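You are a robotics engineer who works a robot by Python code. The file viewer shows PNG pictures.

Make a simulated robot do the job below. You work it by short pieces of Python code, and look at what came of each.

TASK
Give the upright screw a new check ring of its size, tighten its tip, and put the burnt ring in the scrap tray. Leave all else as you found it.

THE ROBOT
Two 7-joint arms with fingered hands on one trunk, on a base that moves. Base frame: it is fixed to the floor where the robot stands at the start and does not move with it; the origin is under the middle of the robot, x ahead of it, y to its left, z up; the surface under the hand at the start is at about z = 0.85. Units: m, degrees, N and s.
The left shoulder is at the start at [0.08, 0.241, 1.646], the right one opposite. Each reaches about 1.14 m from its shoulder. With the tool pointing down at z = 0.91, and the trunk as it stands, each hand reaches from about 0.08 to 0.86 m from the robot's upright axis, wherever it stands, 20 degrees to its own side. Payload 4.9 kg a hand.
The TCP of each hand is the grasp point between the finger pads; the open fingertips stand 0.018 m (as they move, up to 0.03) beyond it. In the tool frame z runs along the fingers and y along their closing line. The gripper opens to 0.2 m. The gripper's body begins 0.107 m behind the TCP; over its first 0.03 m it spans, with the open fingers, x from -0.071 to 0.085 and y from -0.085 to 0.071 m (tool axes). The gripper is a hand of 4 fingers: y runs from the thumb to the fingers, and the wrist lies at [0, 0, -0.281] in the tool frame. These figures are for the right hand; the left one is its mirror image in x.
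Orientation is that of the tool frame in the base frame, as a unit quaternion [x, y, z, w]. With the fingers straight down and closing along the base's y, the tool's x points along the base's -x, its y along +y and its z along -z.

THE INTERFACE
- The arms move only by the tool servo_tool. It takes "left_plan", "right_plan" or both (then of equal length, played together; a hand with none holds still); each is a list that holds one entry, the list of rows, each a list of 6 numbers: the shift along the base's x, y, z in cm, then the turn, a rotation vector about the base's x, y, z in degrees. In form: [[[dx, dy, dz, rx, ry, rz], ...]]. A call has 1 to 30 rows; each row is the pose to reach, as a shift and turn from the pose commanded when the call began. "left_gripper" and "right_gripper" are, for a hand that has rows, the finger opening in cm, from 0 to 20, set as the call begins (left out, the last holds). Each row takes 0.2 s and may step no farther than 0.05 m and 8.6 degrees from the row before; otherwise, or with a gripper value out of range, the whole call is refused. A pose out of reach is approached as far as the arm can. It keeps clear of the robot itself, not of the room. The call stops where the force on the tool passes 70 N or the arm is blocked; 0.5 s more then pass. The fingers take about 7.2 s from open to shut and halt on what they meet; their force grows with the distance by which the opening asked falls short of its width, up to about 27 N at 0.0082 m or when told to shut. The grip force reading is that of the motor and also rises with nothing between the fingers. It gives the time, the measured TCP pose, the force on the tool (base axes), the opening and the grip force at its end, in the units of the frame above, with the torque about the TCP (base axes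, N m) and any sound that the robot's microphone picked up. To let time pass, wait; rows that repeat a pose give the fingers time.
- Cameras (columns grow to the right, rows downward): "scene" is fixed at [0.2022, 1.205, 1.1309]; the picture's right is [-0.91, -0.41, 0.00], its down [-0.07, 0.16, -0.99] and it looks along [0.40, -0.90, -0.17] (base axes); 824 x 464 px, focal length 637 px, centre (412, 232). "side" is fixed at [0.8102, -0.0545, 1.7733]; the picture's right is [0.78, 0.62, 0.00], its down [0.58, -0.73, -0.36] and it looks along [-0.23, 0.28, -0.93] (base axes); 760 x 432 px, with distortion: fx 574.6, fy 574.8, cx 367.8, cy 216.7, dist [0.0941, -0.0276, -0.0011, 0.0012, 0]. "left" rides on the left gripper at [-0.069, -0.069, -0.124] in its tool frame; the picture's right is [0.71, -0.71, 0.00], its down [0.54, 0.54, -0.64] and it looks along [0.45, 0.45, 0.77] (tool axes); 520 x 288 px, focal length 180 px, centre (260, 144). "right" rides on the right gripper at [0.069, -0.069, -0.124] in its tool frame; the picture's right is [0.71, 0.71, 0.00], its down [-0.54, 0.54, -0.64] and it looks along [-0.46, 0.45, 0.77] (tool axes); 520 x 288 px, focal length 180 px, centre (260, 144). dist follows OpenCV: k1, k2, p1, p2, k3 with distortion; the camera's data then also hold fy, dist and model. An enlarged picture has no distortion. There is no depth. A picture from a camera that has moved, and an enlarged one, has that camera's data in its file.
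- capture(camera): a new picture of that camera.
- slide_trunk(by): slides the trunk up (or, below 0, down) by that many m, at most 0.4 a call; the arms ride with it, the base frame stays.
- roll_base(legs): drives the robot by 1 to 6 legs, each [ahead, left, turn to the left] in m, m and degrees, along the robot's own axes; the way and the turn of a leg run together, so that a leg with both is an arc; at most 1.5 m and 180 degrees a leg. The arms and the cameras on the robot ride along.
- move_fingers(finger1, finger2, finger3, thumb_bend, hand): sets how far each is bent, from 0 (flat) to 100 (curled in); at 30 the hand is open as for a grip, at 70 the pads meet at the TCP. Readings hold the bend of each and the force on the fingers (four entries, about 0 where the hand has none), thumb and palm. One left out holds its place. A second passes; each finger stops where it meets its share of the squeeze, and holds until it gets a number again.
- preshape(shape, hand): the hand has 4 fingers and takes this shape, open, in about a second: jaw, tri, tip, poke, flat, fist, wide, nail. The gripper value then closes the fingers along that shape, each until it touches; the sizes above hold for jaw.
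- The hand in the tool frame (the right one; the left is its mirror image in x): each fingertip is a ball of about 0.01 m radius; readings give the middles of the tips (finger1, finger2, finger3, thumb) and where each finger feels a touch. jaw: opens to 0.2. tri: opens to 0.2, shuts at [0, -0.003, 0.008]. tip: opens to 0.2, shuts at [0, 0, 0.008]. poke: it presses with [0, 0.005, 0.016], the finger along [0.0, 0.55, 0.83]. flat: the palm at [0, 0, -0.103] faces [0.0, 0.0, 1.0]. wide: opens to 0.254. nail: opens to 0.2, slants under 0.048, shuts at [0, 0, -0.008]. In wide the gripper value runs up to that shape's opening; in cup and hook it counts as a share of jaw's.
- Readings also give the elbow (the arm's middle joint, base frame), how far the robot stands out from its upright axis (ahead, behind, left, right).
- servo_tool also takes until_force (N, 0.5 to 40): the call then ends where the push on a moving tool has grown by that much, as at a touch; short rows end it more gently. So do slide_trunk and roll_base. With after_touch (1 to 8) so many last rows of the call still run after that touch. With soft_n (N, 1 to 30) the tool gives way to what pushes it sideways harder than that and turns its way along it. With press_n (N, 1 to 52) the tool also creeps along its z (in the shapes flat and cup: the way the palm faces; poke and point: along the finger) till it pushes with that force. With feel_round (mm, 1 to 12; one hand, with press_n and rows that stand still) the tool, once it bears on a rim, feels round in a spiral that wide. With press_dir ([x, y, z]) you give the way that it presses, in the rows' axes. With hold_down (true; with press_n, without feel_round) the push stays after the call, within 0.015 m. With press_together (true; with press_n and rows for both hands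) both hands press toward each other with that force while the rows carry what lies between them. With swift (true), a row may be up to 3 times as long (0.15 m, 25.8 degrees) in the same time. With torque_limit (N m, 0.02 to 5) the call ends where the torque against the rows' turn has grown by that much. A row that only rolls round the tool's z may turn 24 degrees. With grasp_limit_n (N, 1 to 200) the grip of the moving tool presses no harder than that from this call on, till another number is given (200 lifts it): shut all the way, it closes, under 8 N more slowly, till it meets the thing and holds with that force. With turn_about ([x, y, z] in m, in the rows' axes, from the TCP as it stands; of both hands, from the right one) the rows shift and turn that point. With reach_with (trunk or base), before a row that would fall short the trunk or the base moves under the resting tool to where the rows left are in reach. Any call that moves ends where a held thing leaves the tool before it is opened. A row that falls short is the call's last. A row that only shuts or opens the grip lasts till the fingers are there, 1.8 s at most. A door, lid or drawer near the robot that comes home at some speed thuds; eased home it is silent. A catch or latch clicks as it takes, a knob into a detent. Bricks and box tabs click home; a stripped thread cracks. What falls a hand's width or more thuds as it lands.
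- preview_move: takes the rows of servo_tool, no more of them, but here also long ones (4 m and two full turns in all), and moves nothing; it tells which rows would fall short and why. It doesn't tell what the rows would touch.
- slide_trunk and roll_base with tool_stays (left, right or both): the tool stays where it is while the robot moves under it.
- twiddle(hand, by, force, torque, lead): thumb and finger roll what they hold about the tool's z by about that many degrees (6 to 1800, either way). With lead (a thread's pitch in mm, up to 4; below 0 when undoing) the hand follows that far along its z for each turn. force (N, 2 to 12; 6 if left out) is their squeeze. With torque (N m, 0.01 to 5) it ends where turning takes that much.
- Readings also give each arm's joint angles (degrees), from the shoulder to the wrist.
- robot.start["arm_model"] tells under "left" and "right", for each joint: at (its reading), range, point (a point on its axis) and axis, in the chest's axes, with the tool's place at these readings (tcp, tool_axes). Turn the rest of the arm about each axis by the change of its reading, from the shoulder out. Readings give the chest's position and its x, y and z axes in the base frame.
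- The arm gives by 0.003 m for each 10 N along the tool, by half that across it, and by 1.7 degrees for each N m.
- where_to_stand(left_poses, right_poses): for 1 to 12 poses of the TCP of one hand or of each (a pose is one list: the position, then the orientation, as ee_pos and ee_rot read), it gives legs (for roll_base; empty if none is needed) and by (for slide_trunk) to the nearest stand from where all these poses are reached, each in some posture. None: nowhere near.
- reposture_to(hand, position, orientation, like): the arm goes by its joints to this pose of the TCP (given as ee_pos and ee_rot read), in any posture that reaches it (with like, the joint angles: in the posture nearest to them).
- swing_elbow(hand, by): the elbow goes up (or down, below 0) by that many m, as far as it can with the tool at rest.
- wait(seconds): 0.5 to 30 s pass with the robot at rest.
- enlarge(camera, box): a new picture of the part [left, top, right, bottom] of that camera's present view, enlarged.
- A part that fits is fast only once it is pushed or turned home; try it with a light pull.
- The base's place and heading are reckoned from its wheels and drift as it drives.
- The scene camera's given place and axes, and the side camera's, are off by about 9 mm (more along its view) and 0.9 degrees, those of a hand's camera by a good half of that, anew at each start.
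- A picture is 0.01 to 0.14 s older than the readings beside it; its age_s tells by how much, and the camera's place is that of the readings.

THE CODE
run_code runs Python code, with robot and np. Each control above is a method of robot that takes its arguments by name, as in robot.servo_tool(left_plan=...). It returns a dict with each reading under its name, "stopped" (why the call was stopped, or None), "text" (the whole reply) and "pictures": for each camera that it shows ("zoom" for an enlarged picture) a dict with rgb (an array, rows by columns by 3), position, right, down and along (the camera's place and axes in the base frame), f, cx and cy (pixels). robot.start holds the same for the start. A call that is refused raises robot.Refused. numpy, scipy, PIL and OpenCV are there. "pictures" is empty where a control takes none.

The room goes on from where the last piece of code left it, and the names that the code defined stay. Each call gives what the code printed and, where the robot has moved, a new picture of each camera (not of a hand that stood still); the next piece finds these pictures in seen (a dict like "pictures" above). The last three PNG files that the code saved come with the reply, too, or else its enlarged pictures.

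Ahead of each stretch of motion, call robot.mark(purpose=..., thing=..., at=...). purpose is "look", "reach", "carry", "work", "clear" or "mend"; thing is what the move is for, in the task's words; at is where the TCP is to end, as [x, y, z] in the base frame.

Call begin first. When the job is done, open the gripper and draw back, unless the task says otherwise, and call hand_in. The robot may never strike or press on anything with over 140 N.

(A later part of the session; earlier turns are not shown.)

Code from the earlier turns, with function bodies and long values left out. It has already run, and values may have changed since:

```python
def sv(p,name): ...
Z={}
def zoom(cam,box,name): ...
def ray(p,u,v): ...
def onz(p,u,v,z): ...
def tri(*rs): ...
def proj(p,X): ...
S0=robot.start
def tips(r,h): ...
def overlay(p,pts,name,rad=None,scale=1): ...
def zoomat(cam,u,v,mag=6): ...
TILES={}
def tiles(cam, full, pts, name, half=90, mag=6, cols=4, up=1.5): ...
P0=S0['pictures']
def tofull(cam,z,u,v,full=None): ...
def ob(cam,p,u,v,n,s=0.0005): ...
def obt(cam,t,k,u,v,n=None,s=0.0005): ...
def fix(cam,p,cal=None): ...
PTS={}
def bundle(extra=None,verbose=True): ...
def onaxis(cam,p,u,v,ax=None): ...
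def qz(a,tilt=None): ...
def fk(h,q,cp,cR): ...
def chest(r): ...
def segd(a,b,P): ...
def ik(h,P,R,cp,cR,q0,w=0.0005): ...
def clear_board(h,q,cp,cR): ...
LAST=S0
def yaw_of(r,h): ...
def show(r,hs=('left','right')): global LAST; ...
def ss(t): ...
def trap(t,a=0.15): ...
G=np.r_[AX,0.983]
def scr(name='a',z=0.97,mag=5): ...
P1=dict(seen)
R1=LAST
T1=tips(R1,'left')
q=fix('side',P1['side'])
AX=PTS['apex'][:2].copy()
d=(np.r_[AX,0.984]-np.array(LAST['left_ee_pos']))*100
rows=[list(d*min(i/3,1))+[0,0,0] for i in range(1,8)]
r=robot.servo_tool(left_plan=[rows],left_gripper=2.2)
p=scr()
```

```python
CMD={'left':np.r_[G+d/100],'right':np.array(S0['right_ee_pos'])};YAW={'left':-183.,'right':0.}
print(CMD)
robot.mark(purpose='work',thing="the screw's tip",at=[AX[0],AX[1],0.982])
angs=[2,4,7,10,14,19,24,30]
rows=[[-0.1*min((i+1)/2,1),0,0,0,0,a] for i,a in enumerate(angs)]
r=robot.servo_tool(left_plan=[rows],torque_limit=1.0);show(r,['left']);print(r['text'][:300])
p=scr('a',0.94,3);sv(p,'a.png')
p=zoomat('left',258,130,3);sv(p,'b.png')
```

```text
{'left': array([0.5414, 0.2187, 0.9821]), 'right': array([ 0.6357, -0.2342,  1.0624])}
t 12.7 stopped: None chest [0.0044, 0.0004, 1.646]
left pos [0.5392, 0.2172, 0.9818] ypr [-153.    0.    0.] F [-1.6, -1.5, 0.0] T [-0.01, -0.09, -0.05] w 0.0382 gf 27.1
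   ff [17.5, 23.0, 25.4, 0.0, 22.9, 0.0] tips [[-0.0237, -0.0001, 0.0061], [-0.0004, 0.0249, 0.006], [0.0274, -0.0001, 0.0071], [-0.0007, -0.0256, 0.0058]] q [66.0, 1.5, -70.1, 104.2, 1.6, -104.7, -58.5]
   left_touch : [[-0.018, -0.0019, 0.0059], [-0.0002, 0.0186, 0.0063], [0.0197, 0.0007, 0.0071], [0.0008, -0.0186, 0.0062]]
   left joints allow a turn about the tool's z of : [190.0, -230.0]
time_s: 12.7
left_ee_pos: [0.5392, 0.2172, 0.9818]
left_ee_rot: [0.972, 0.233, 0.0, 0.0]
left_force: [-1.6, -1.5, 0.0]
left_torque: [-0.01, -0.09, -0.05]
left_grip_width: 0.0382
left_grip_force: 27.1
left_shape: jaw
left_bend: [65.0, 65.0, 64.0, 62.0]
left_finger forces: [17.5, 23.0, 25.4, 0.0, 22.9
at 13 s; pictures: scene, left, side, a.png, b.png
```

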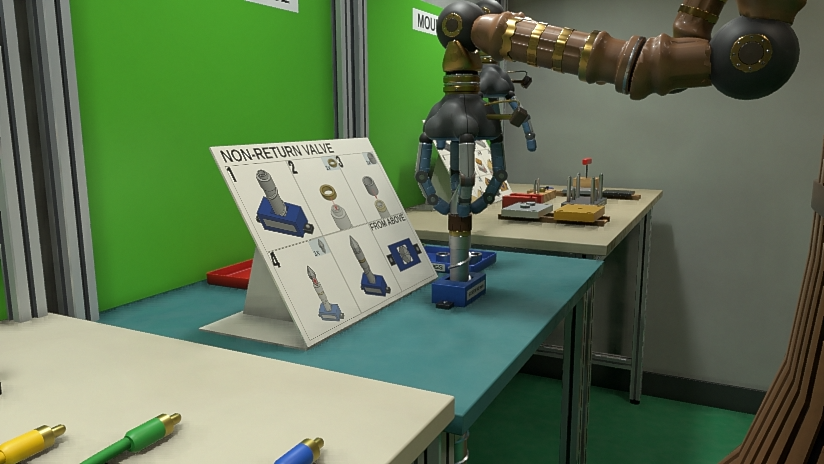

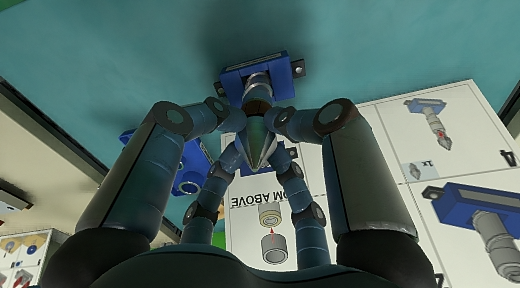

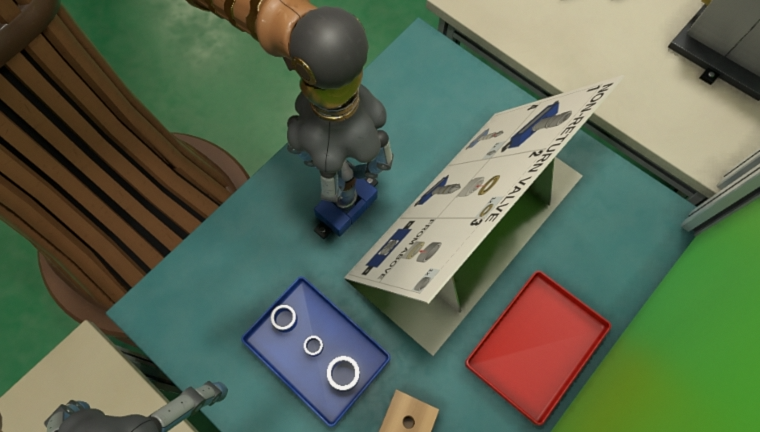

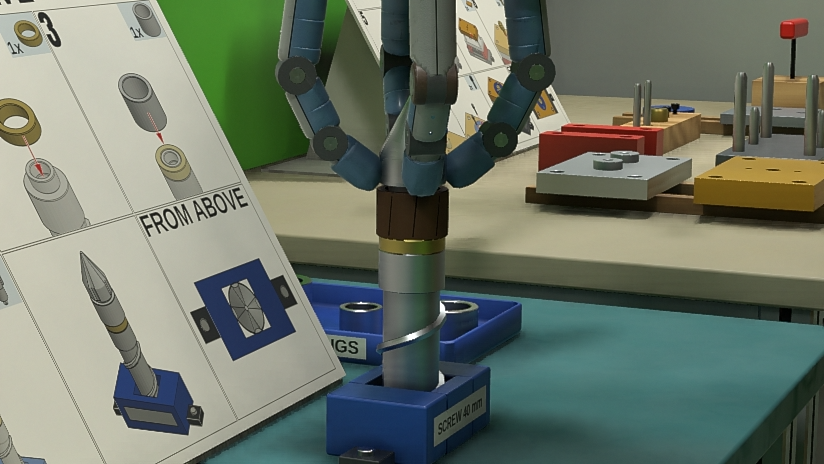

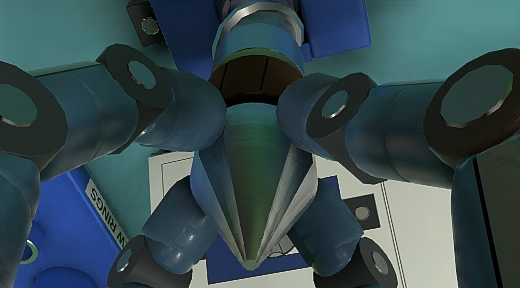

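```python
CMD['left']+=[-0.001,0,0];YAW['left']+=30
def roll_angles(total,vmax=22.):
    n=int(np.ceil(abs(total)/vmax))+2
    w=np.ones(n);w[0]=w[-1]=0.35;w[1]=w[-2]=0.75
    return np.cumsum(w)/w.sum()*total
def roll(total,dz,dxy=(0,0),vmax=22.,hold=0,**kw):
    a=roll_angles(total,vmax)
    rows=[[dxy[0]*100*min(1,(i+1)/3),dxy[1]*100*min(1,(i+1)/3),dz*100*x/total,0,0,float(x)] for i,x in enumerate(a)]
    rows+=[rows[-1]]*hold
    r=robot.servo_tool(left_plan=[rows],**kw)
    if not r['stopped']: CMD['left']+=[dxy[0],dxy[1],dz];YAW['left']+=total
    show(r,['left']);return r
r=roll(222,0.0016,torque_limit=0.8)
print(tips(r,'left').mean(0))
p=scr('a',0.98,6);sv(p,'a.png')
p=zoomat('left',258,130,3);Z['b']=p;sv(p,'b.png')
```

```text
t 15.7 stopped: None chest [0.007, 0.0015, 1.6458]
left pos [0.5405, 0.2191, 0.9836] ypr [69.4  0.2 -0. ] F [4.2, 3.9, -0.3] T [-0.06, -0.01, -0.05] w 0.0382 gf 27.2
   ff [17.7, 21.2, 26.2, 0.1, 25.6, 0.0] tips [[-0.0237, -0.0001, 0.0061], [0.0015, 0.0249, 0.0064], [0.0271, -0.001, 0.0069], [-0.0007, -0.0256, 0.0058]] q [47.7, 0.9, -50.8, 104.4, 0.8, -104.7, 162.8]
   left_touch : [[-0.0167, -0.001, 0.0059], [0.0007, 0.018, 0.0055], [0.0206, -0.0003, 0.0072], [0.0011, -0.0197, 0.0057]]
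   left joints allow a turn about the tool's z of : [360.0, 0.0]
[0.5405 0.2179 0.9773]
at 16 s; pictures: scene, left, side, a.png, b.png
```

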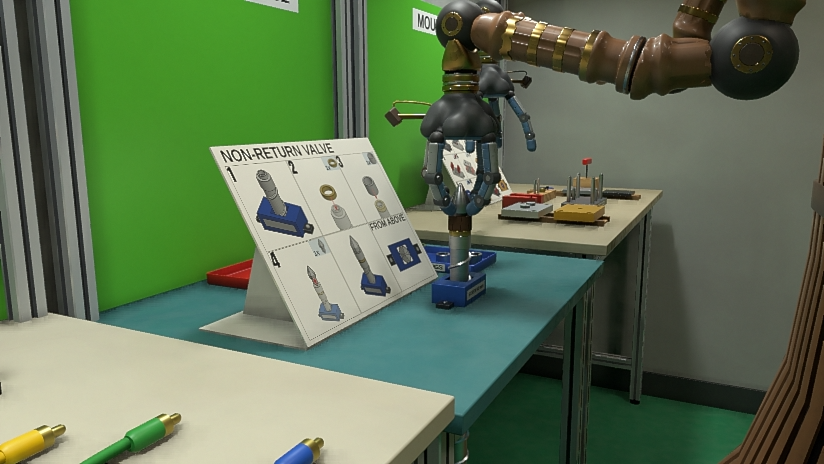

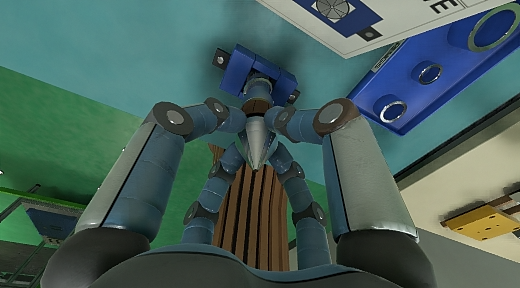

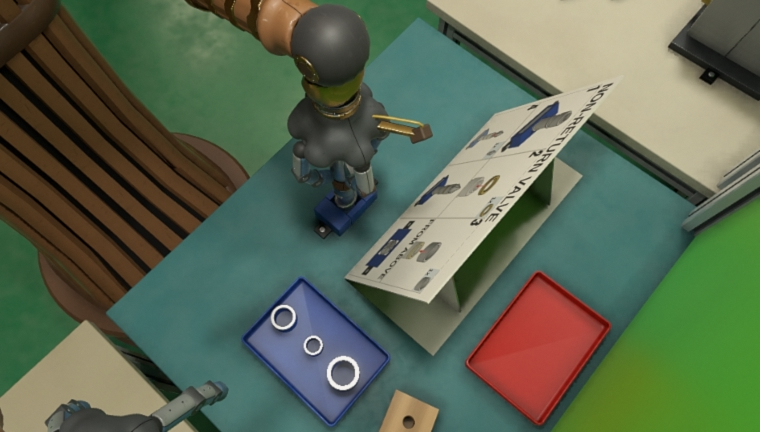

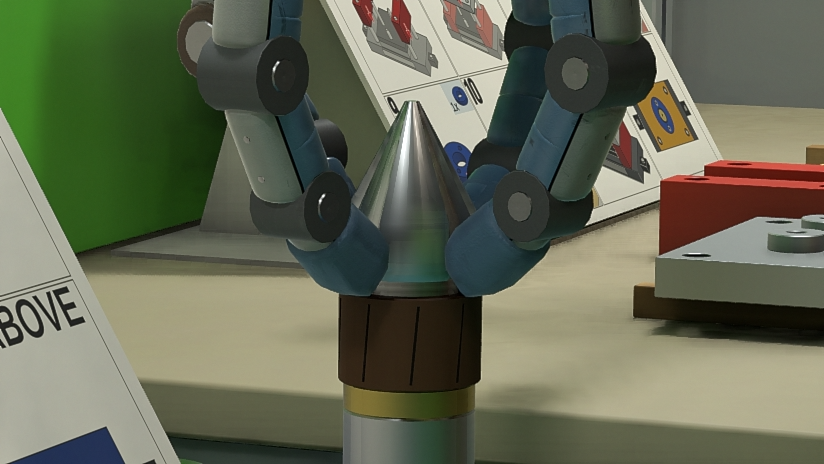

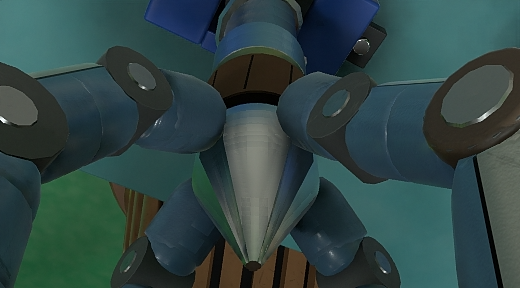

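```python
print('before',onaxis('scene',Z['scr0'],415,35),onaxis('scene',Z['c'],414,33),onaxis('scene',TILES[('ts2','apex')],137,135))
print('now',onaxis('scene',Z['a'],411,101))
APX=tofull('scene',Z['c'],414,34)
tiles('scene',P0['scene'],{'apex':APX},'ap',cols=1)
```

```text
before (np.float64(-0.0003), np.float64(1.0153)) (np.float64(-0.0004), np.float64(1.0155)) (np.float64(-0.0001), np.float64(1.0153))
now (np.float64(-0.0005), np.float64(1.0167))
at 16 s; pictures: ap.png
```

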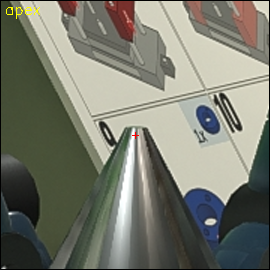

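```python
def stroke(total,dz,grip,dxy=(0,0),vmax=23.,hold=0,pre=1,**kw):
    a=roll_angles(total,vmax)
    rows=[[0,0,0,0,0,0]]*pre+[[dxy[0]*100*min(1,(i+1)/3),dxy[1]*100*min(1,(i+1)/3),dz*100*x/total,0,0,float(x)] for i,x in enumerate(a)]
    rows+=[rows[-1]]*hold
    r=robot.servo_tool(left_plan=[rows],left_gripper=grip,**kw)
    if not r['stopped']: CMD['left']+=[dxy[0],dxy[1],dz];YAW['left']+=total
    show(r,['left']);return r
robot.mark(purpose='work',thing="the screw's tip",at=[AX[0],AX[1],0.987])
r=stroke(-326,0.0003,5.2,dxy=(-0.0003,-0.0002),pre=3)
tiles('scene',P0['scene'],{'apex':APX},'ap',cols=1)
p=zoomat('left',258,130,3);Z['b']=p;sv(p,'b.png')
```

```text
t 21.8 stopped: None chest [0.0042, 0.0001, 1.6448]
left pos [0.5388, 0.218, 0.9852] ypr [102.9   0.2   0.3] F [0.0, 0.0, 0.4] T [0.0, 0.0, -0.03] w 0.0527 gf 0.1
   ff [0.0, 0.1, 0.0, 0.0, 0.0, 0.0] tips [[-0.0355, -0.0002, 0.008], [-0.0005, 0.0364, 0.0081], [0.0354, 0.0, 0.0082], [0.0002, -0.0355, 0.0082]] q [41.7, 0.9, -45.1, 104.7, 0.7, -105.2, -163.5]
   left joints allow a turn about the tool's z of : [10.0, -330.0]
at 22 s; pictures: scene, left, side, ap.png, b.png
```

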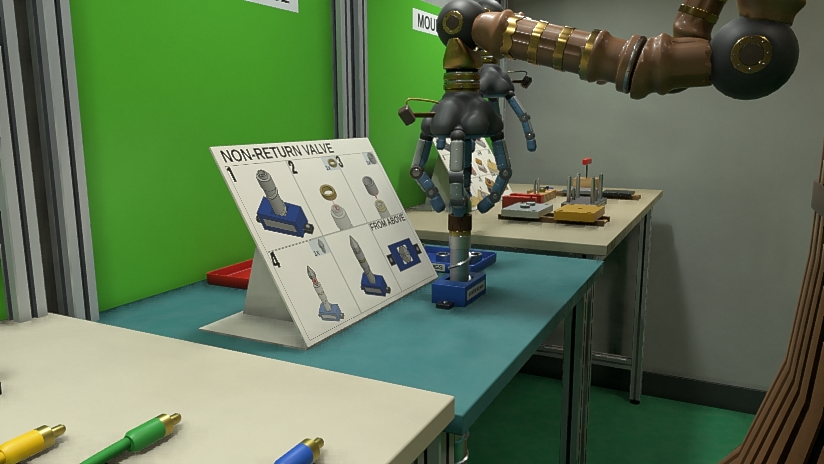

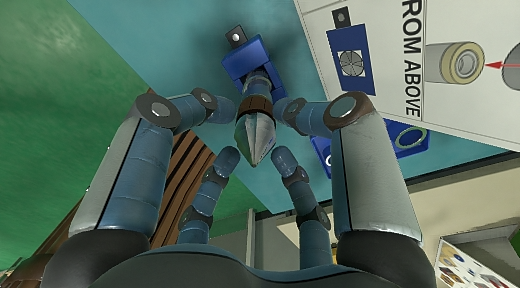

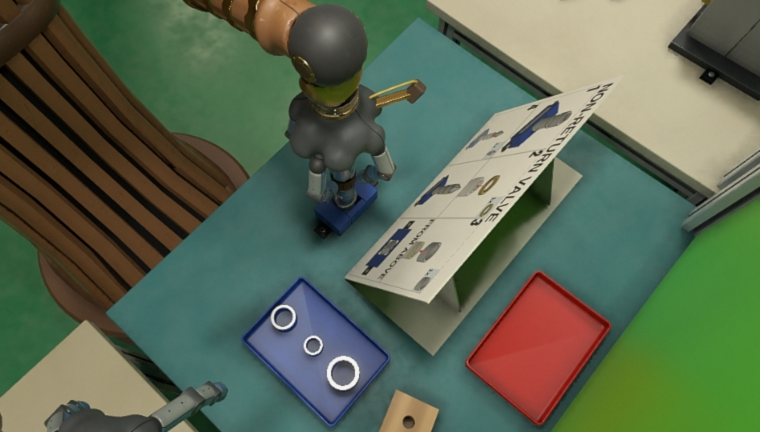

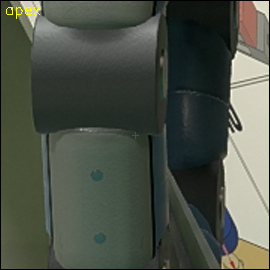

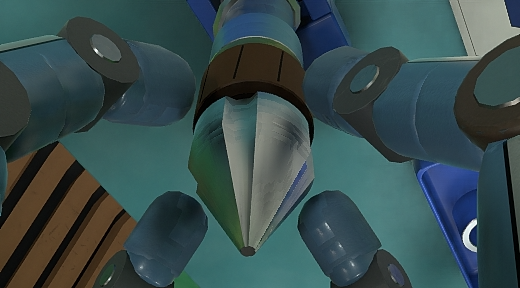

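```python
def apex_z(name='ap'):
    tiles('scene',P0['scene'],{'apex':APX},name,cols=1,half=120,up=2)
    return TILES[(name,'apex')]
r=stroke(326,0.0028,3.0,torque_limit=0.8)
q=apex_z();print([ (v,onaxis('scene',q,240,v)[1]) for v in (240,220,200)])
p=zoomat('left',258,130,3);Z['b']=p;sv(p,'b.png')
```

```text
t 27.2 stopped: None chest [0.0044, 0.0005, 1.6448]
left pos [0.5384, 0.2181, 0.985] ypr [68.8  0.   0.2] F [-0.4, 0.9, 0.4] T [-0.01, 0.0, -0.03] w 0.0375 gf 18.0
   ff [14.8, 13.5, 13.1, 0.0, 15.8, 0.0] tips [[-0.0262, 0.0, 0.0073], [0.0, 0.0243, 0.0054], [0.0251, -0.0016, 0.0065], [-0.0009, -0.0261, 0.0076]] q [28.0, 0.8, -31.3, 104.8, 0.4, -105.5, 162.0]
   left_touch : [[-0.0192, -0.0017, 0.0075], [-0.001, 0.0178, 0.0057], [0.0172, -0.0002, 0.0062], [0.0002, -0.0206, 0.0062]]
   left joints allow a turn about the tool's z of : [330.0, -10.0]
[(240, np.float64(1.0153)), (220, np.float64(1.018)), (200, np.float64(1.0208))]
at 27 s; pictures: scene, left, side, ap.png, b.png
```

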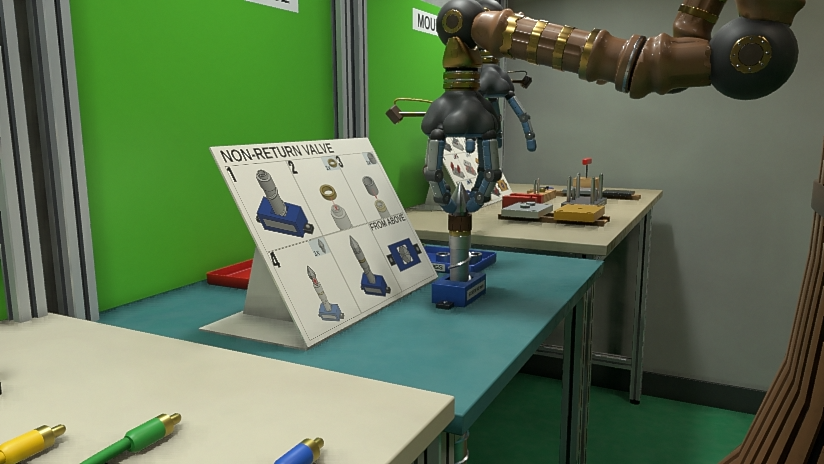

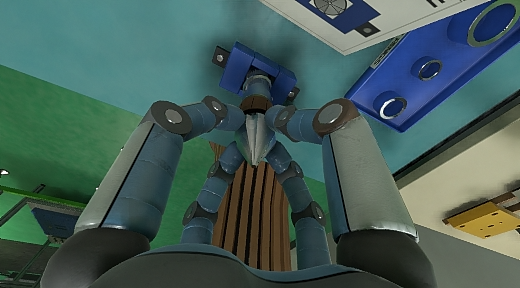

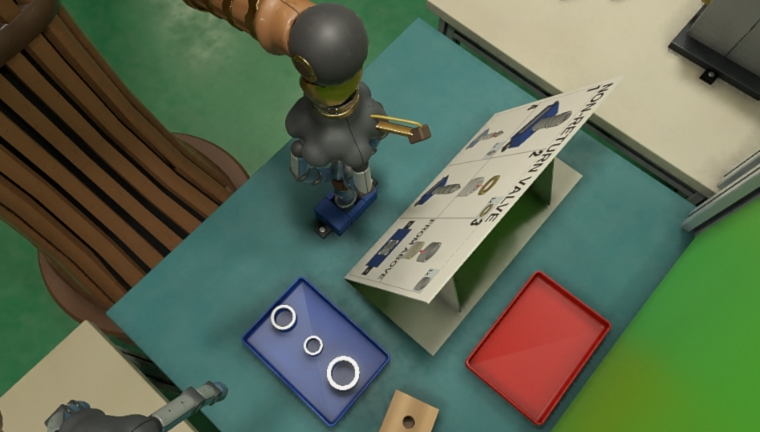

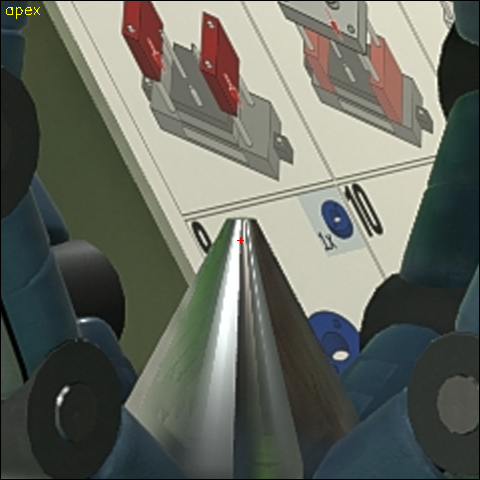

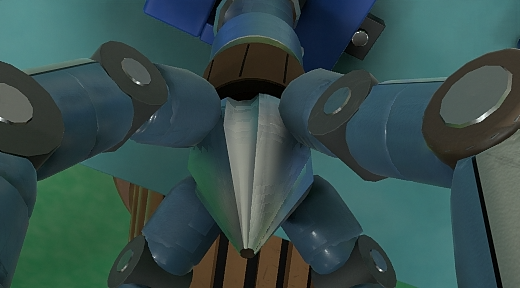

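```python
def undo(total=326,extra=0.0025,grip=3.0):
    a=roll_angles(total,23.)
    rows=[[0]*6]+[[0,0,100*(0.002*x/360+extra*float(ss((x/total-0.6)/0.4))),0,0,float(x)] for x in a]
    r=robot.servo_tool(left_plan=[rows],left_gripper=grip,torque_limit=0.8)
    if not r['stopped']: CMD['left'][2]+=rows[-1][2]/100;YAW['left']+=total
    show(r,['left']);return r
robot.mark(purpose='work',thing="the screw's tip",at=[AX[0],AX[1],0.99])
r=stroke(-326,-0.0005,5.0,dxy=(0.0003,0))
r=undo();print(CMD)
q=apex_z()
p=scr('a',0.95,4);sv(p,'a.png')
```

```text
t 32.1 stopped: None chest [0.0041, 0.0001, 1.6448]
left pos [0.5383, 0.217, 0.9889] ypr [102.8  -0.3   0.1] F [-0.3, -0.7, -0.8] T [-0.02, 0.01, -0.01] w 0.0494 gf 0.0
   ff [0.1, 0.0, 0.0, 0.0, 0.0, 0.0] tips [[-0.0346, 0.0001, 0.008], [0.0006, 0.0349, 0.0078], [0.0335, 0.0001, 0.0077], [0.0002, -0.0347, 0.0076]] q [25.2, 0.8, -28.5, 104.9, 0.2, -105.6, -163.9]
   left joints allow a turn about the tool's z of : [10.0, -330.0]
t 36.9 stopped: None chest [0.0079, -0.0001, 1.645]
left pos [0.538, 0.2189, 0.9892] ypr [69.  -0.   0.4] F [-0.7, 0.3, -6.9] T [-0.02, 0.0, -0.04] w 0.0356 gf 19.7
   ff [14.6, 14.2, 16.2, 0.0, 15.2, 0.0] tips [[-0.0247, 0.0, 0.0062], [0.0006, 0.0246, 0.0075], [0.0252, -0.0018, 0.0065], [0.0, -0.0258, 0.0066]] q [15.7, 0.8, -18.9, 105.1, 0.2, -105.9, 162.1]
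   left_touch : [[-0.0188, -0.0006, 0.007], [-0.0003, 0.0177, 0.0073], [0.0182, 0.0002, 0.0069], [0.0001, -0.0182, 0.0069]]
   left joints allow a turn about the tool's z of : [330.0, -10.0]
{'left': array([0.5404, 0.2185, 0.9906]), 'right': array([ 0.6357, -0.2342,  1.0624])}
at 37 s; pictures: scene, side, ap.png, a.png
```

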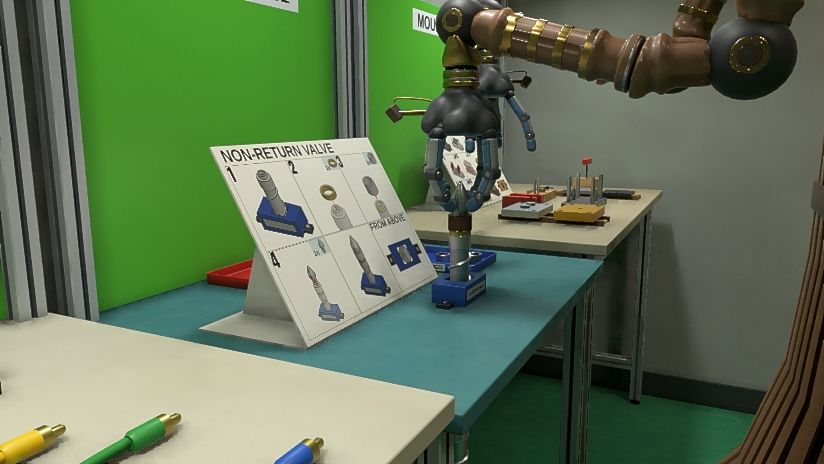

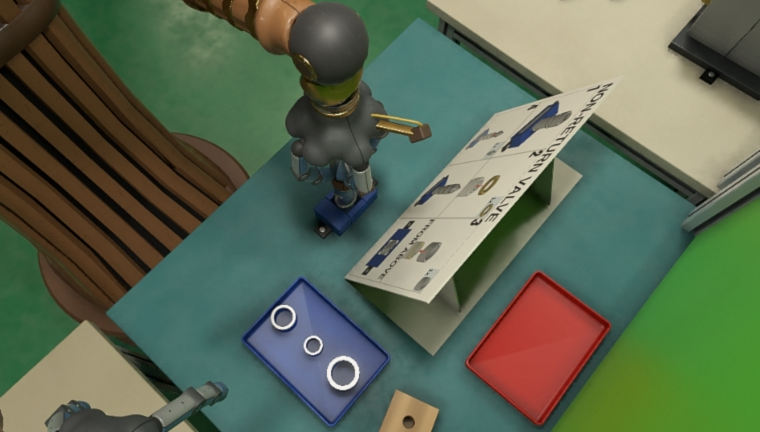

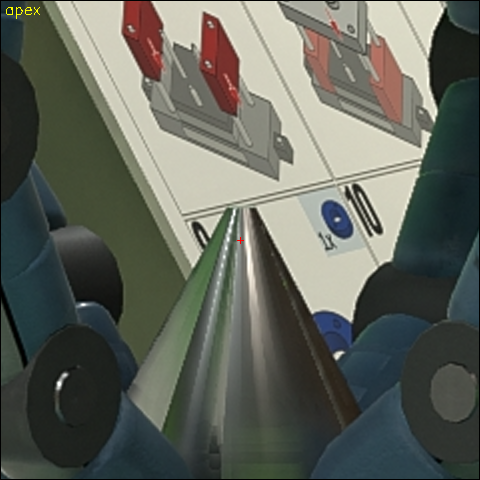

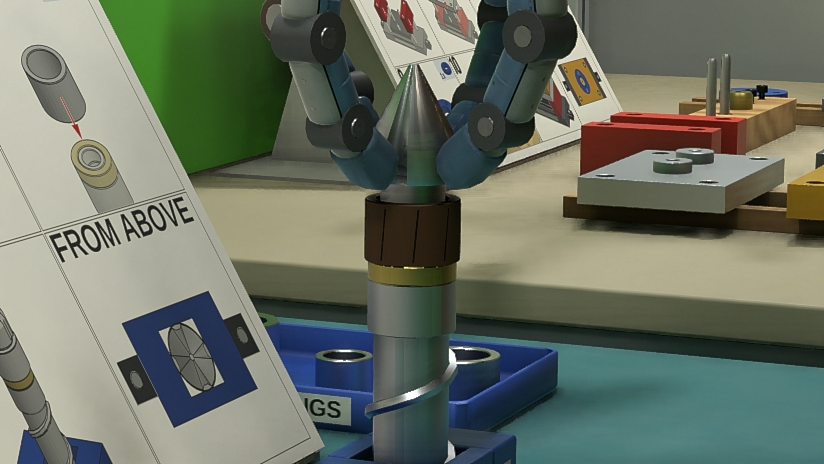

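```python
robot.mark(purpose='work',thing="the screw's tip",at=[AX[0],AX[1],0.992])
r=stroke(-326,-0.0032,5.0)
r=undo();print(CMD)
q=apex_z()
p=scr('a',0.95,4);sv(p,'a.png')
```

```text
t 42.5 stopped: None chest [0.0053, 0.0001, 1.6452]
left pos [0.5373, 0.2176, 0.9913] ypr [103.1  -0.3   0.1] F [-0.3, 0.2, 0.8] T [0.01, 0.02, 0.0] w 0.0496 gf 0.0
   ff [0.1, 0.0, 0.0, 0.1, 0.0, 0.1] tips [[-0.036, 0.0001, 0.0085], [-0.0002, 0.0345, 0.0077], [0.0345, 0.0004, 0.0081], [0.0003, -0.0347, 0.0083]] q [15.3, 0.8, -18.5, 105.2, 0.1, -105.9, -163.7]
   left joints allow a turn about the tool's z of : [0.0, -330.0]
t 47.2 stopped: None chest [0.0062, 0.0009, 1.645]
left pos [0.5375, 0.218, 0.9915] ypr [69.   0.2  0.1] F [1.5, 1.0, -6.5] T [0.01, -0.07, -0.01] w 0.0366 gf 21.7
   ff [16.6, 16.1, 15.9, 0.0, 19.0, 0.1] tips [[-0.0249, -0.001, 0.0072], [-0.0001, 0.0249, 0.007], [0.0249, -0.001, 0.0071], [-0.0001, -0.0255, 0.0077]] q [8.1, 0.6, -10.9, 105.5, 0.3, -105.9, 162.0]
   left_touch : [[-0.0181, -0.0001, 0.0069], [0.0, 0.0175, 0.0067], [0.0186, -0.0002, 0.0073], [-0.0006, -0.0191, 0.0069]]
   left joints allow a turn about the tool's z of : [330.0, -10.0]
{'left': array([0.5404, 0.2185, 0.9917]), 'right': array([ 0.6357, -0.2342,  1.0624])}
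at 47 s; pictures: scene, side, ap.png, a.png
```

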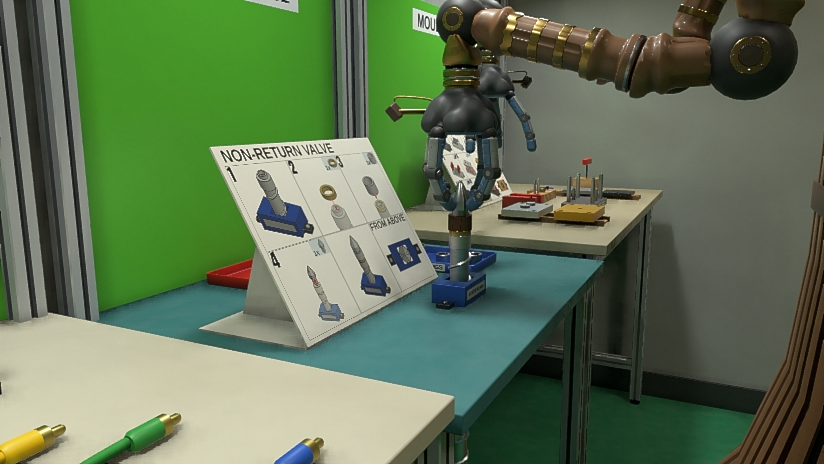

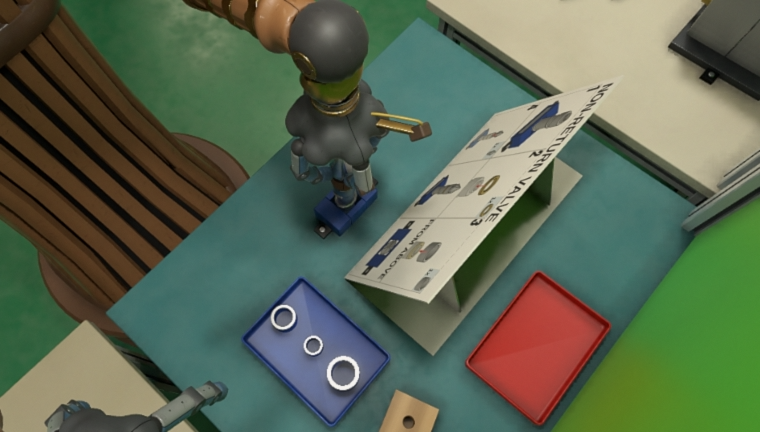

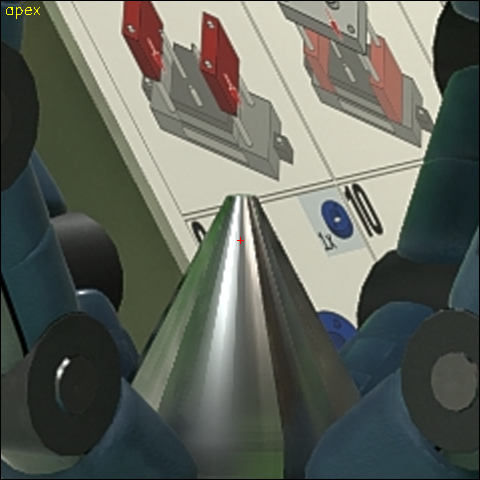

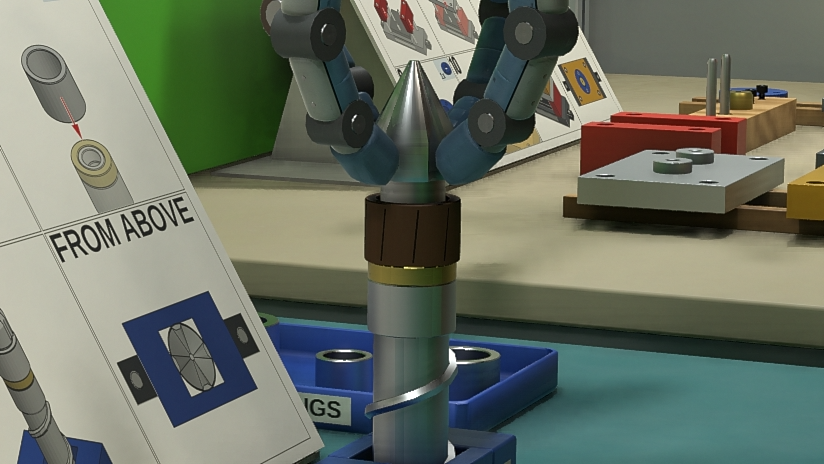

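```python
robot.mark(purpose='work',thing="the screw's tip",at=[AX[0],AX[1],0.994])
r=stroke(-326,-0.003,5.0,dxy=(0.0007,0))
r=undo(extra=0.003);print(CMD)
q=apex_z()
p=scr('a',0.95,4);sv(p,'a.png')
```

```text
t 53.2 stopped: None chest [0.006, 0.0011, 1.646]
left pos [0.5391, 0.2176, 0.9896] ypr [103.    0.3   0.2] F [0.7, 0.5, 0.7] T [0.03, -0.02, 0.0] w 0.0492 gf 0.0
   ff [0.1, 0.1, 0.0, 0.1, 0.0, 0.0] tips [[-0.035, 0.0, 0.0089], [0.0002, 0.0348, 0.0083], [0.0337, -0.0005, 0.0085], [-0.0003, -0.0342, 0.0082]] q [9.6, 0.9, -12.5, 105.1, 0.5, -105.9, -163.9]
   left joints allow a turn about the tool's z of : [0.0, -330.0]
t 58.1 stopped: None chest [0.0065, 0.0013, 1.646]
left pos [0.5402, 0.2185, 0.9931] ypr [69.2 -0.1 -0.1] F [-0.3, -0.9, -4.7] T [-0.02, 0.0, -0.02] w 0.0358 gf 18.3
   ff [14.4, 15.5, 14.4, 0.0, 15.5, 0.0] tips [[-0.0257, 0.0003, 0.0068], [-0.0003, 0.0245, 0.0072], [0.0248, 0.0, 0.007], [0.0004, -0.0252, 0.0073]] q [3.5, 1.0, -6.5, 105.4, 0.0, -106.3, 162.1]
   left_touch : [[-0.019, -0.0002, 0.0075], [-0.0001, 0.0181, 0.0066], [0.0176, -0.0013, 0.0076], [0.0002, -0.019, 0.0065]]
   left joints allow a turn about the tool's z of : [330.0, -10.0]
{'left': array([0.5411, 0.2185, 0.9935]), 'right': array([ 0.6357, -0.2342,  1.0624])}
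at 58 s; pictures: scene, left, side, ap.png, a.png
```

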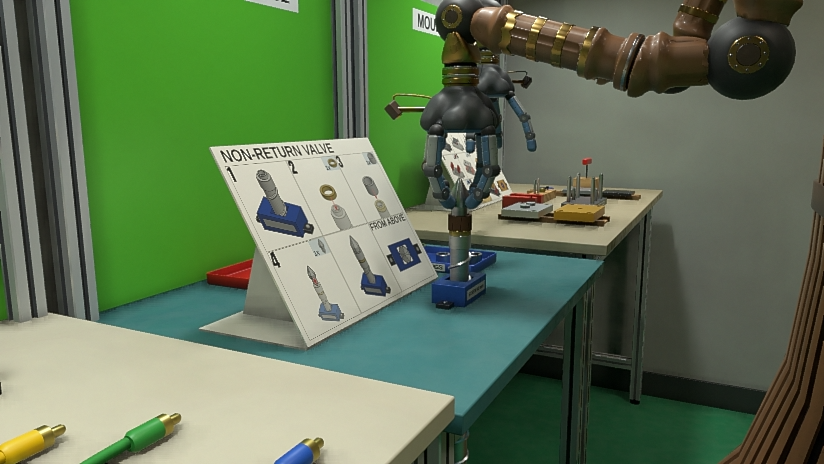

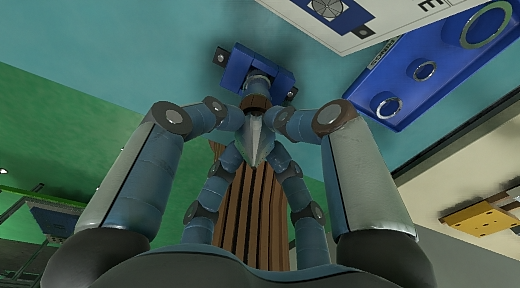

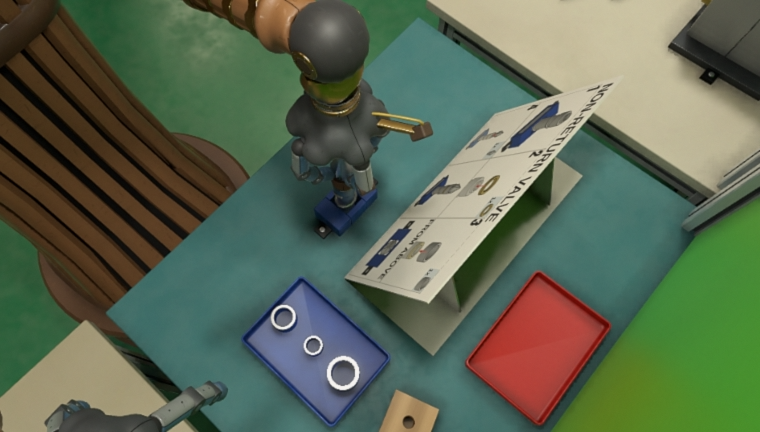

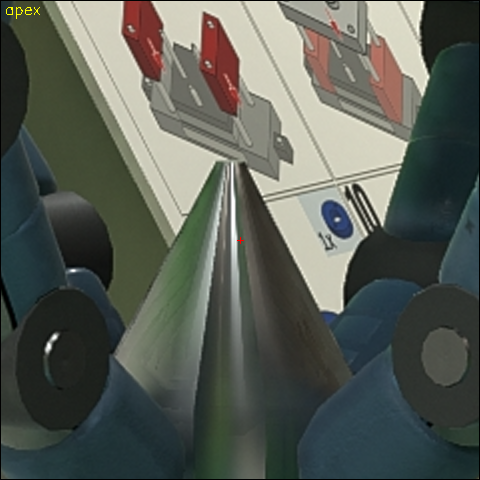

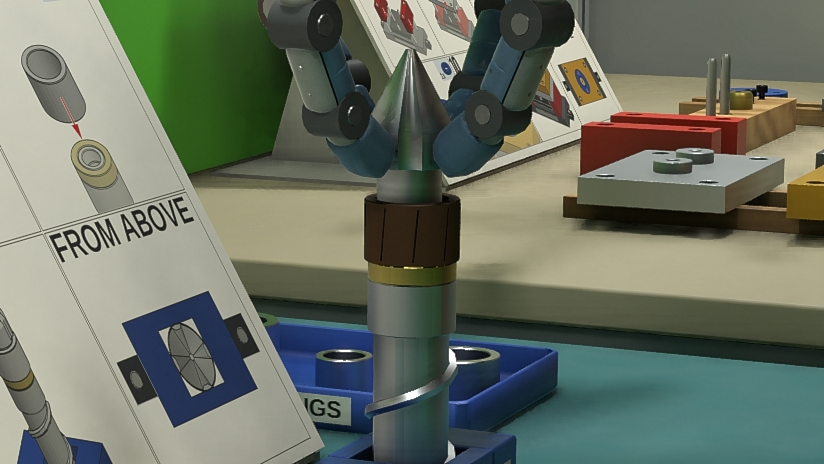

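```python
FREE=dict(r);FREE_CMD=CMD['left'].copy()
robot.mark(purpose='carry',thing="the screw's tip",at=[AX[0],AX[1],1.033])
zs=[0.2,0.6,1.2,1.9,2.6,3.3,3.8,4.0]
rows=[[-0.1*min(1,(i+1)/2),0,z,0,0,0] for i,z in enumerate(zs)]
r=robot.servo_tool(left_plan=[rows]);show(r,['left']);CMD['left']+=[-0.001,0,0.04]
UP=dict(r)
p=scr('up',1.0,3);sv(p,'a.png')
p=scr('up2',0.975,6);sv(p,'b.png')
p=zoomat('left',258,110,3);Z['upl']=p;sv(p,'c.png')
```

```text
t 60.0 stopped: None chest [0.0065, 0.0012, 1.646]
left pos [0.5368, 0.219, 1.0343] ypr [69.1 -0.1 -0.1] F [0.5, -0.3, -4.3] T [-0.03, -0.01, 0.06] w 0.0358 gf 18.5
   ff [14.6, 15.5, 14.0, 0.0, 16.0, 0.0] tips [[-0.0257, 0.0003, 0.0068], [-0.0003, 0.0245, 0.0072], [0.0248, 0.0, 0.007], [-0.0002, -0.0257, 0.0069]] q [3.5, 1.9, -6.4, 110.2, 0.1, -111.9, 161.9]
   left_touch : [[-0.0192, 0.0002, 0.0066], [0.0003, 0.0185, 0.0066], [0.0178, -0.0009, 0.0071], [-0.0008, -0.0187, 0.0071]]
   left joints allow a turn about the tool's z of : [330.0, -10.0]
at 60 s; pictures: scene, left, side, a.png, b.png, c.png
```

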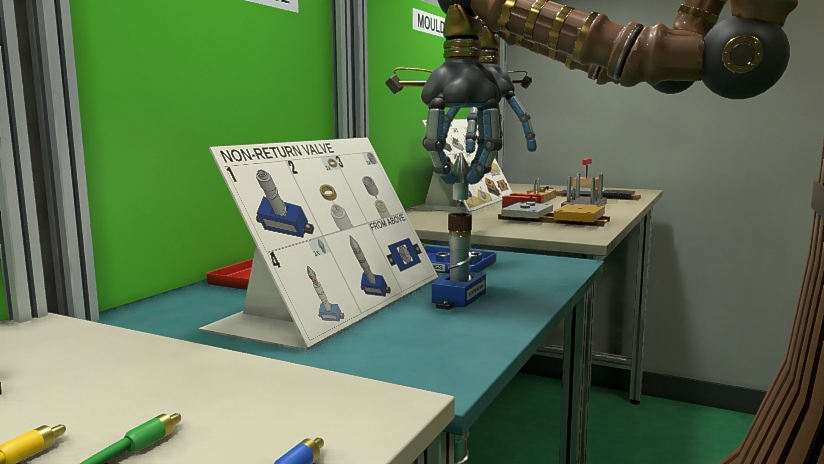

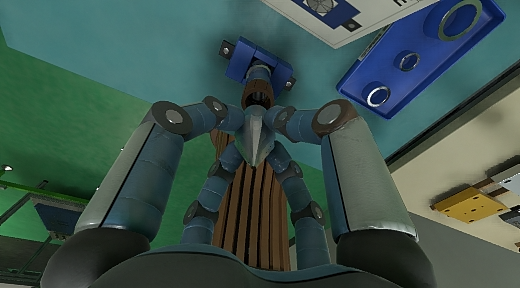

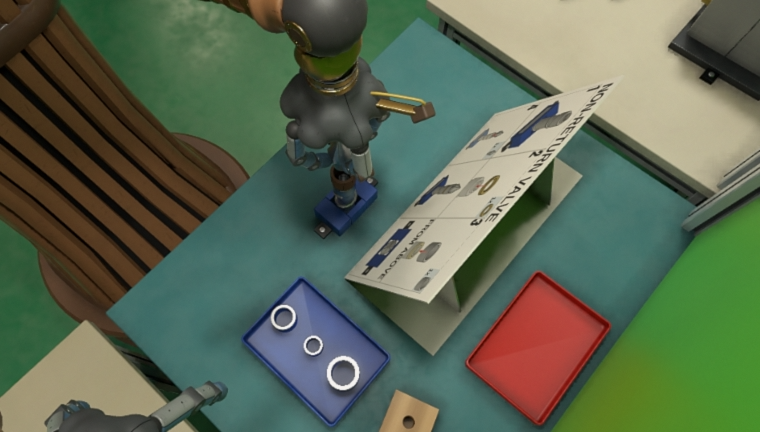

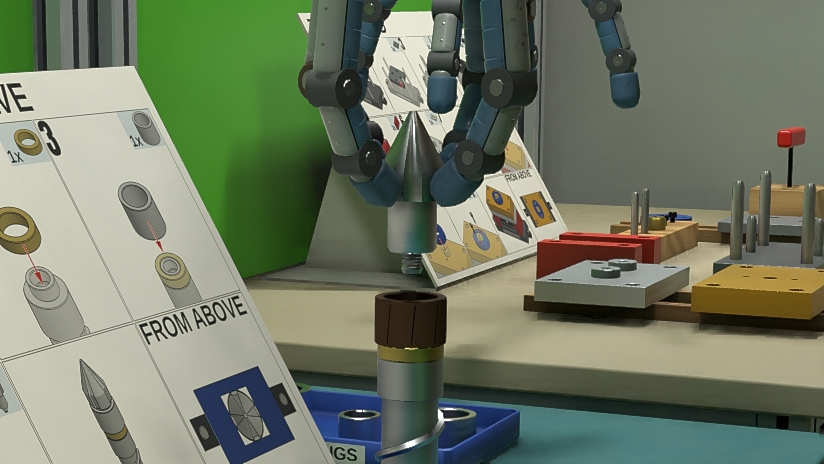

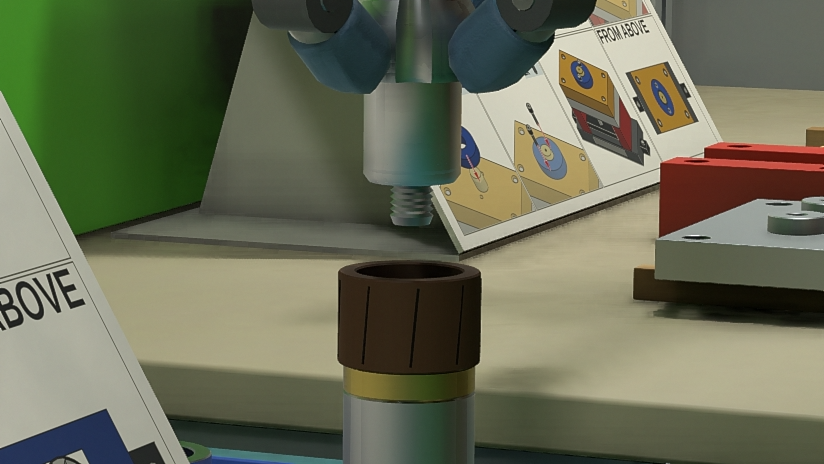

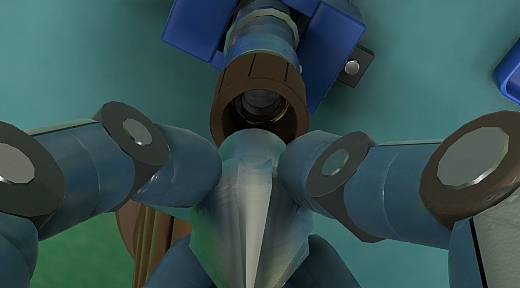

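```python
p=Z['up2']
for n,uv in {'shTL':(364,95),'shTR':(462,95),'shBL':(364,178),'shBR':(461,178),'studL':(391,221),'studR':(432,221),'ringTL':(338,270),'ringTR':(481,270),'seatL':(343,393),'seatR':(475,393)}.items(): print(n,onaxis('scene',p,*uv))
P2=dict(seen)
q=fix('left',P2['left']);p=zoomat('left',*proj(q,PTS['ringM']),5);Z['rm_l']=p;overlay(fix('left',p),[PTS['ringM']],'a')
q=fix('side',P0['side']);p=zoomat('side',*proj(q,PTS['ringM']),5);Z['rm_d']=p;overlay(fix('side',p),[PTS['ringM']],'b')
q=fix('scene',P0['scene']);p=zoomat('scene',*proj(q,PTS['ringM']),6);Z['rm_s']=p;overlay(fix('scene',p),[PTS['ringM'],PTS['ringS']],'c')
```

```text
shTL (np.float64(-0.0134), np.float64(1.0133))
shTR (np.float64(0.0136), np.float64(1.0135))
shBL (np.float64(-0.0132), np.float64(0.9902))
shBR (np.float64(0.0136), np.float64(0.9904))
studL (np.float64(-0.0056), np.float64(0.9782))
studR (np.float64(0.0057), np.float64(0.9783))
ringTL (np.float64(-0.0203), np.float64(0.9643))
ringTR (np.float64(0.0195), np.float64(0.9646))
seatL (np.float64(-0.0186), np.float64(0.9294))
seatR (np.float64(0.0183), np.float64(0.9298))
at 60 s; pictures: a.png, b.png, c.png
```

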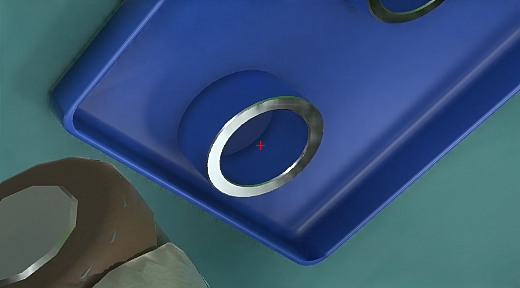

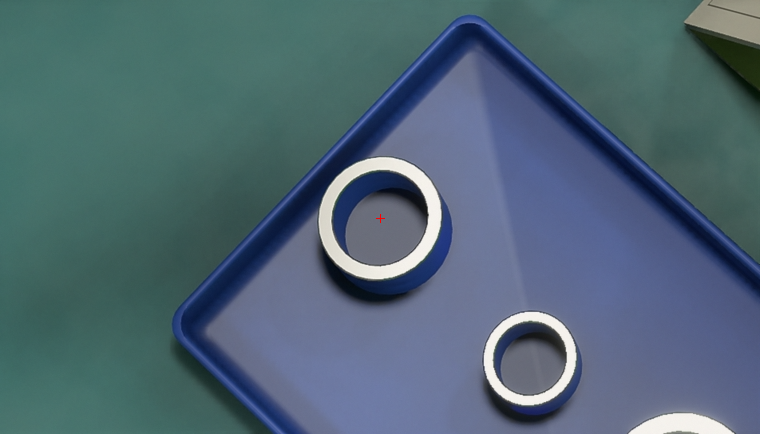

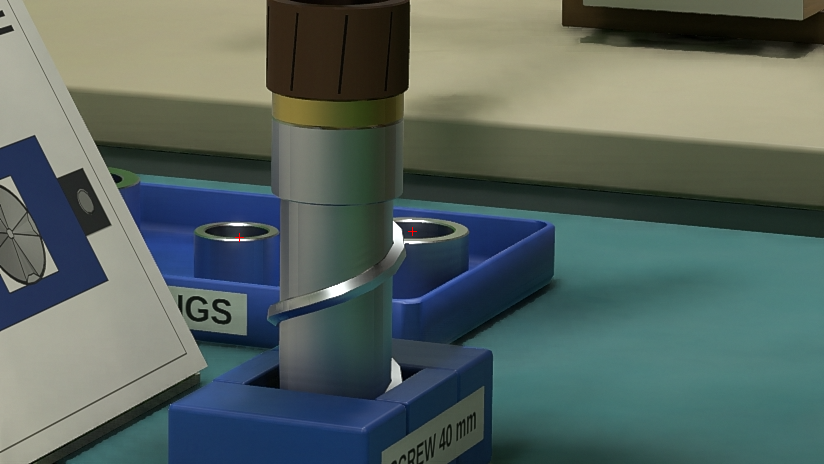

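```python
def R_(cam,p,u,v): return ray(fix(cam,p),u,v)
print(tri(R_('side',Z['rm_d'],470,19),R_('scene',Z['rm_s'],415,302),R_('left',Z['rm_l'],66,122)))
print(tri(R_('side',Z['rm_d'],177,326),R_('scene',Z['rm_s'],549,223),R_('left',Z['rm_l'],313,263)))
print(tri(R_('side',Z['rm_d'],380,218),R_('scene',Z['rm_s'],413,230),R_('left',Z['rm_l'],265,146.5)))
print(tri(R_('side',Z['rm_d'],380,218),R_('scene',Z['rm_s'],413,230)))
print(onaxis('scene',Z['rm_s'],551,223,ax=np.array([0.562,-0.062])),onaxis('scene',Z['rm_s'],551,281,ax=np.array([0.562,-0.062])))
```

```text
(array([0.5651, 0.0678, 0.8424]), [np.float64(0.0010773186637104565), np.float64(0.0005234144447008546), np.float64(0.000860244772905412)])
(array([ 0.5577, -0.0648,  0.8431]), [np.float64(0.0005449587431154335), np.float64(0.0006024705832435032), np.float64(0.0010628295600077825)])
(array([ 0.5879, -0.0002,  0.8509]), [np.float64(0.0005460976215472064), np.float64(0.0005523917235596843), np.float64(0.0007260036042719607)])
(array([0.5876, 0.0003, 0.8505]), [np.float64(0.000242601853904575), np.float64(0.00024260185390449207)])
(np.float64(0.0053), np.float64(0.8429)) (np.float64(0.0057), np.float64(0.8219))
at 60 s; pictures: none, as the robot has not moved
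```

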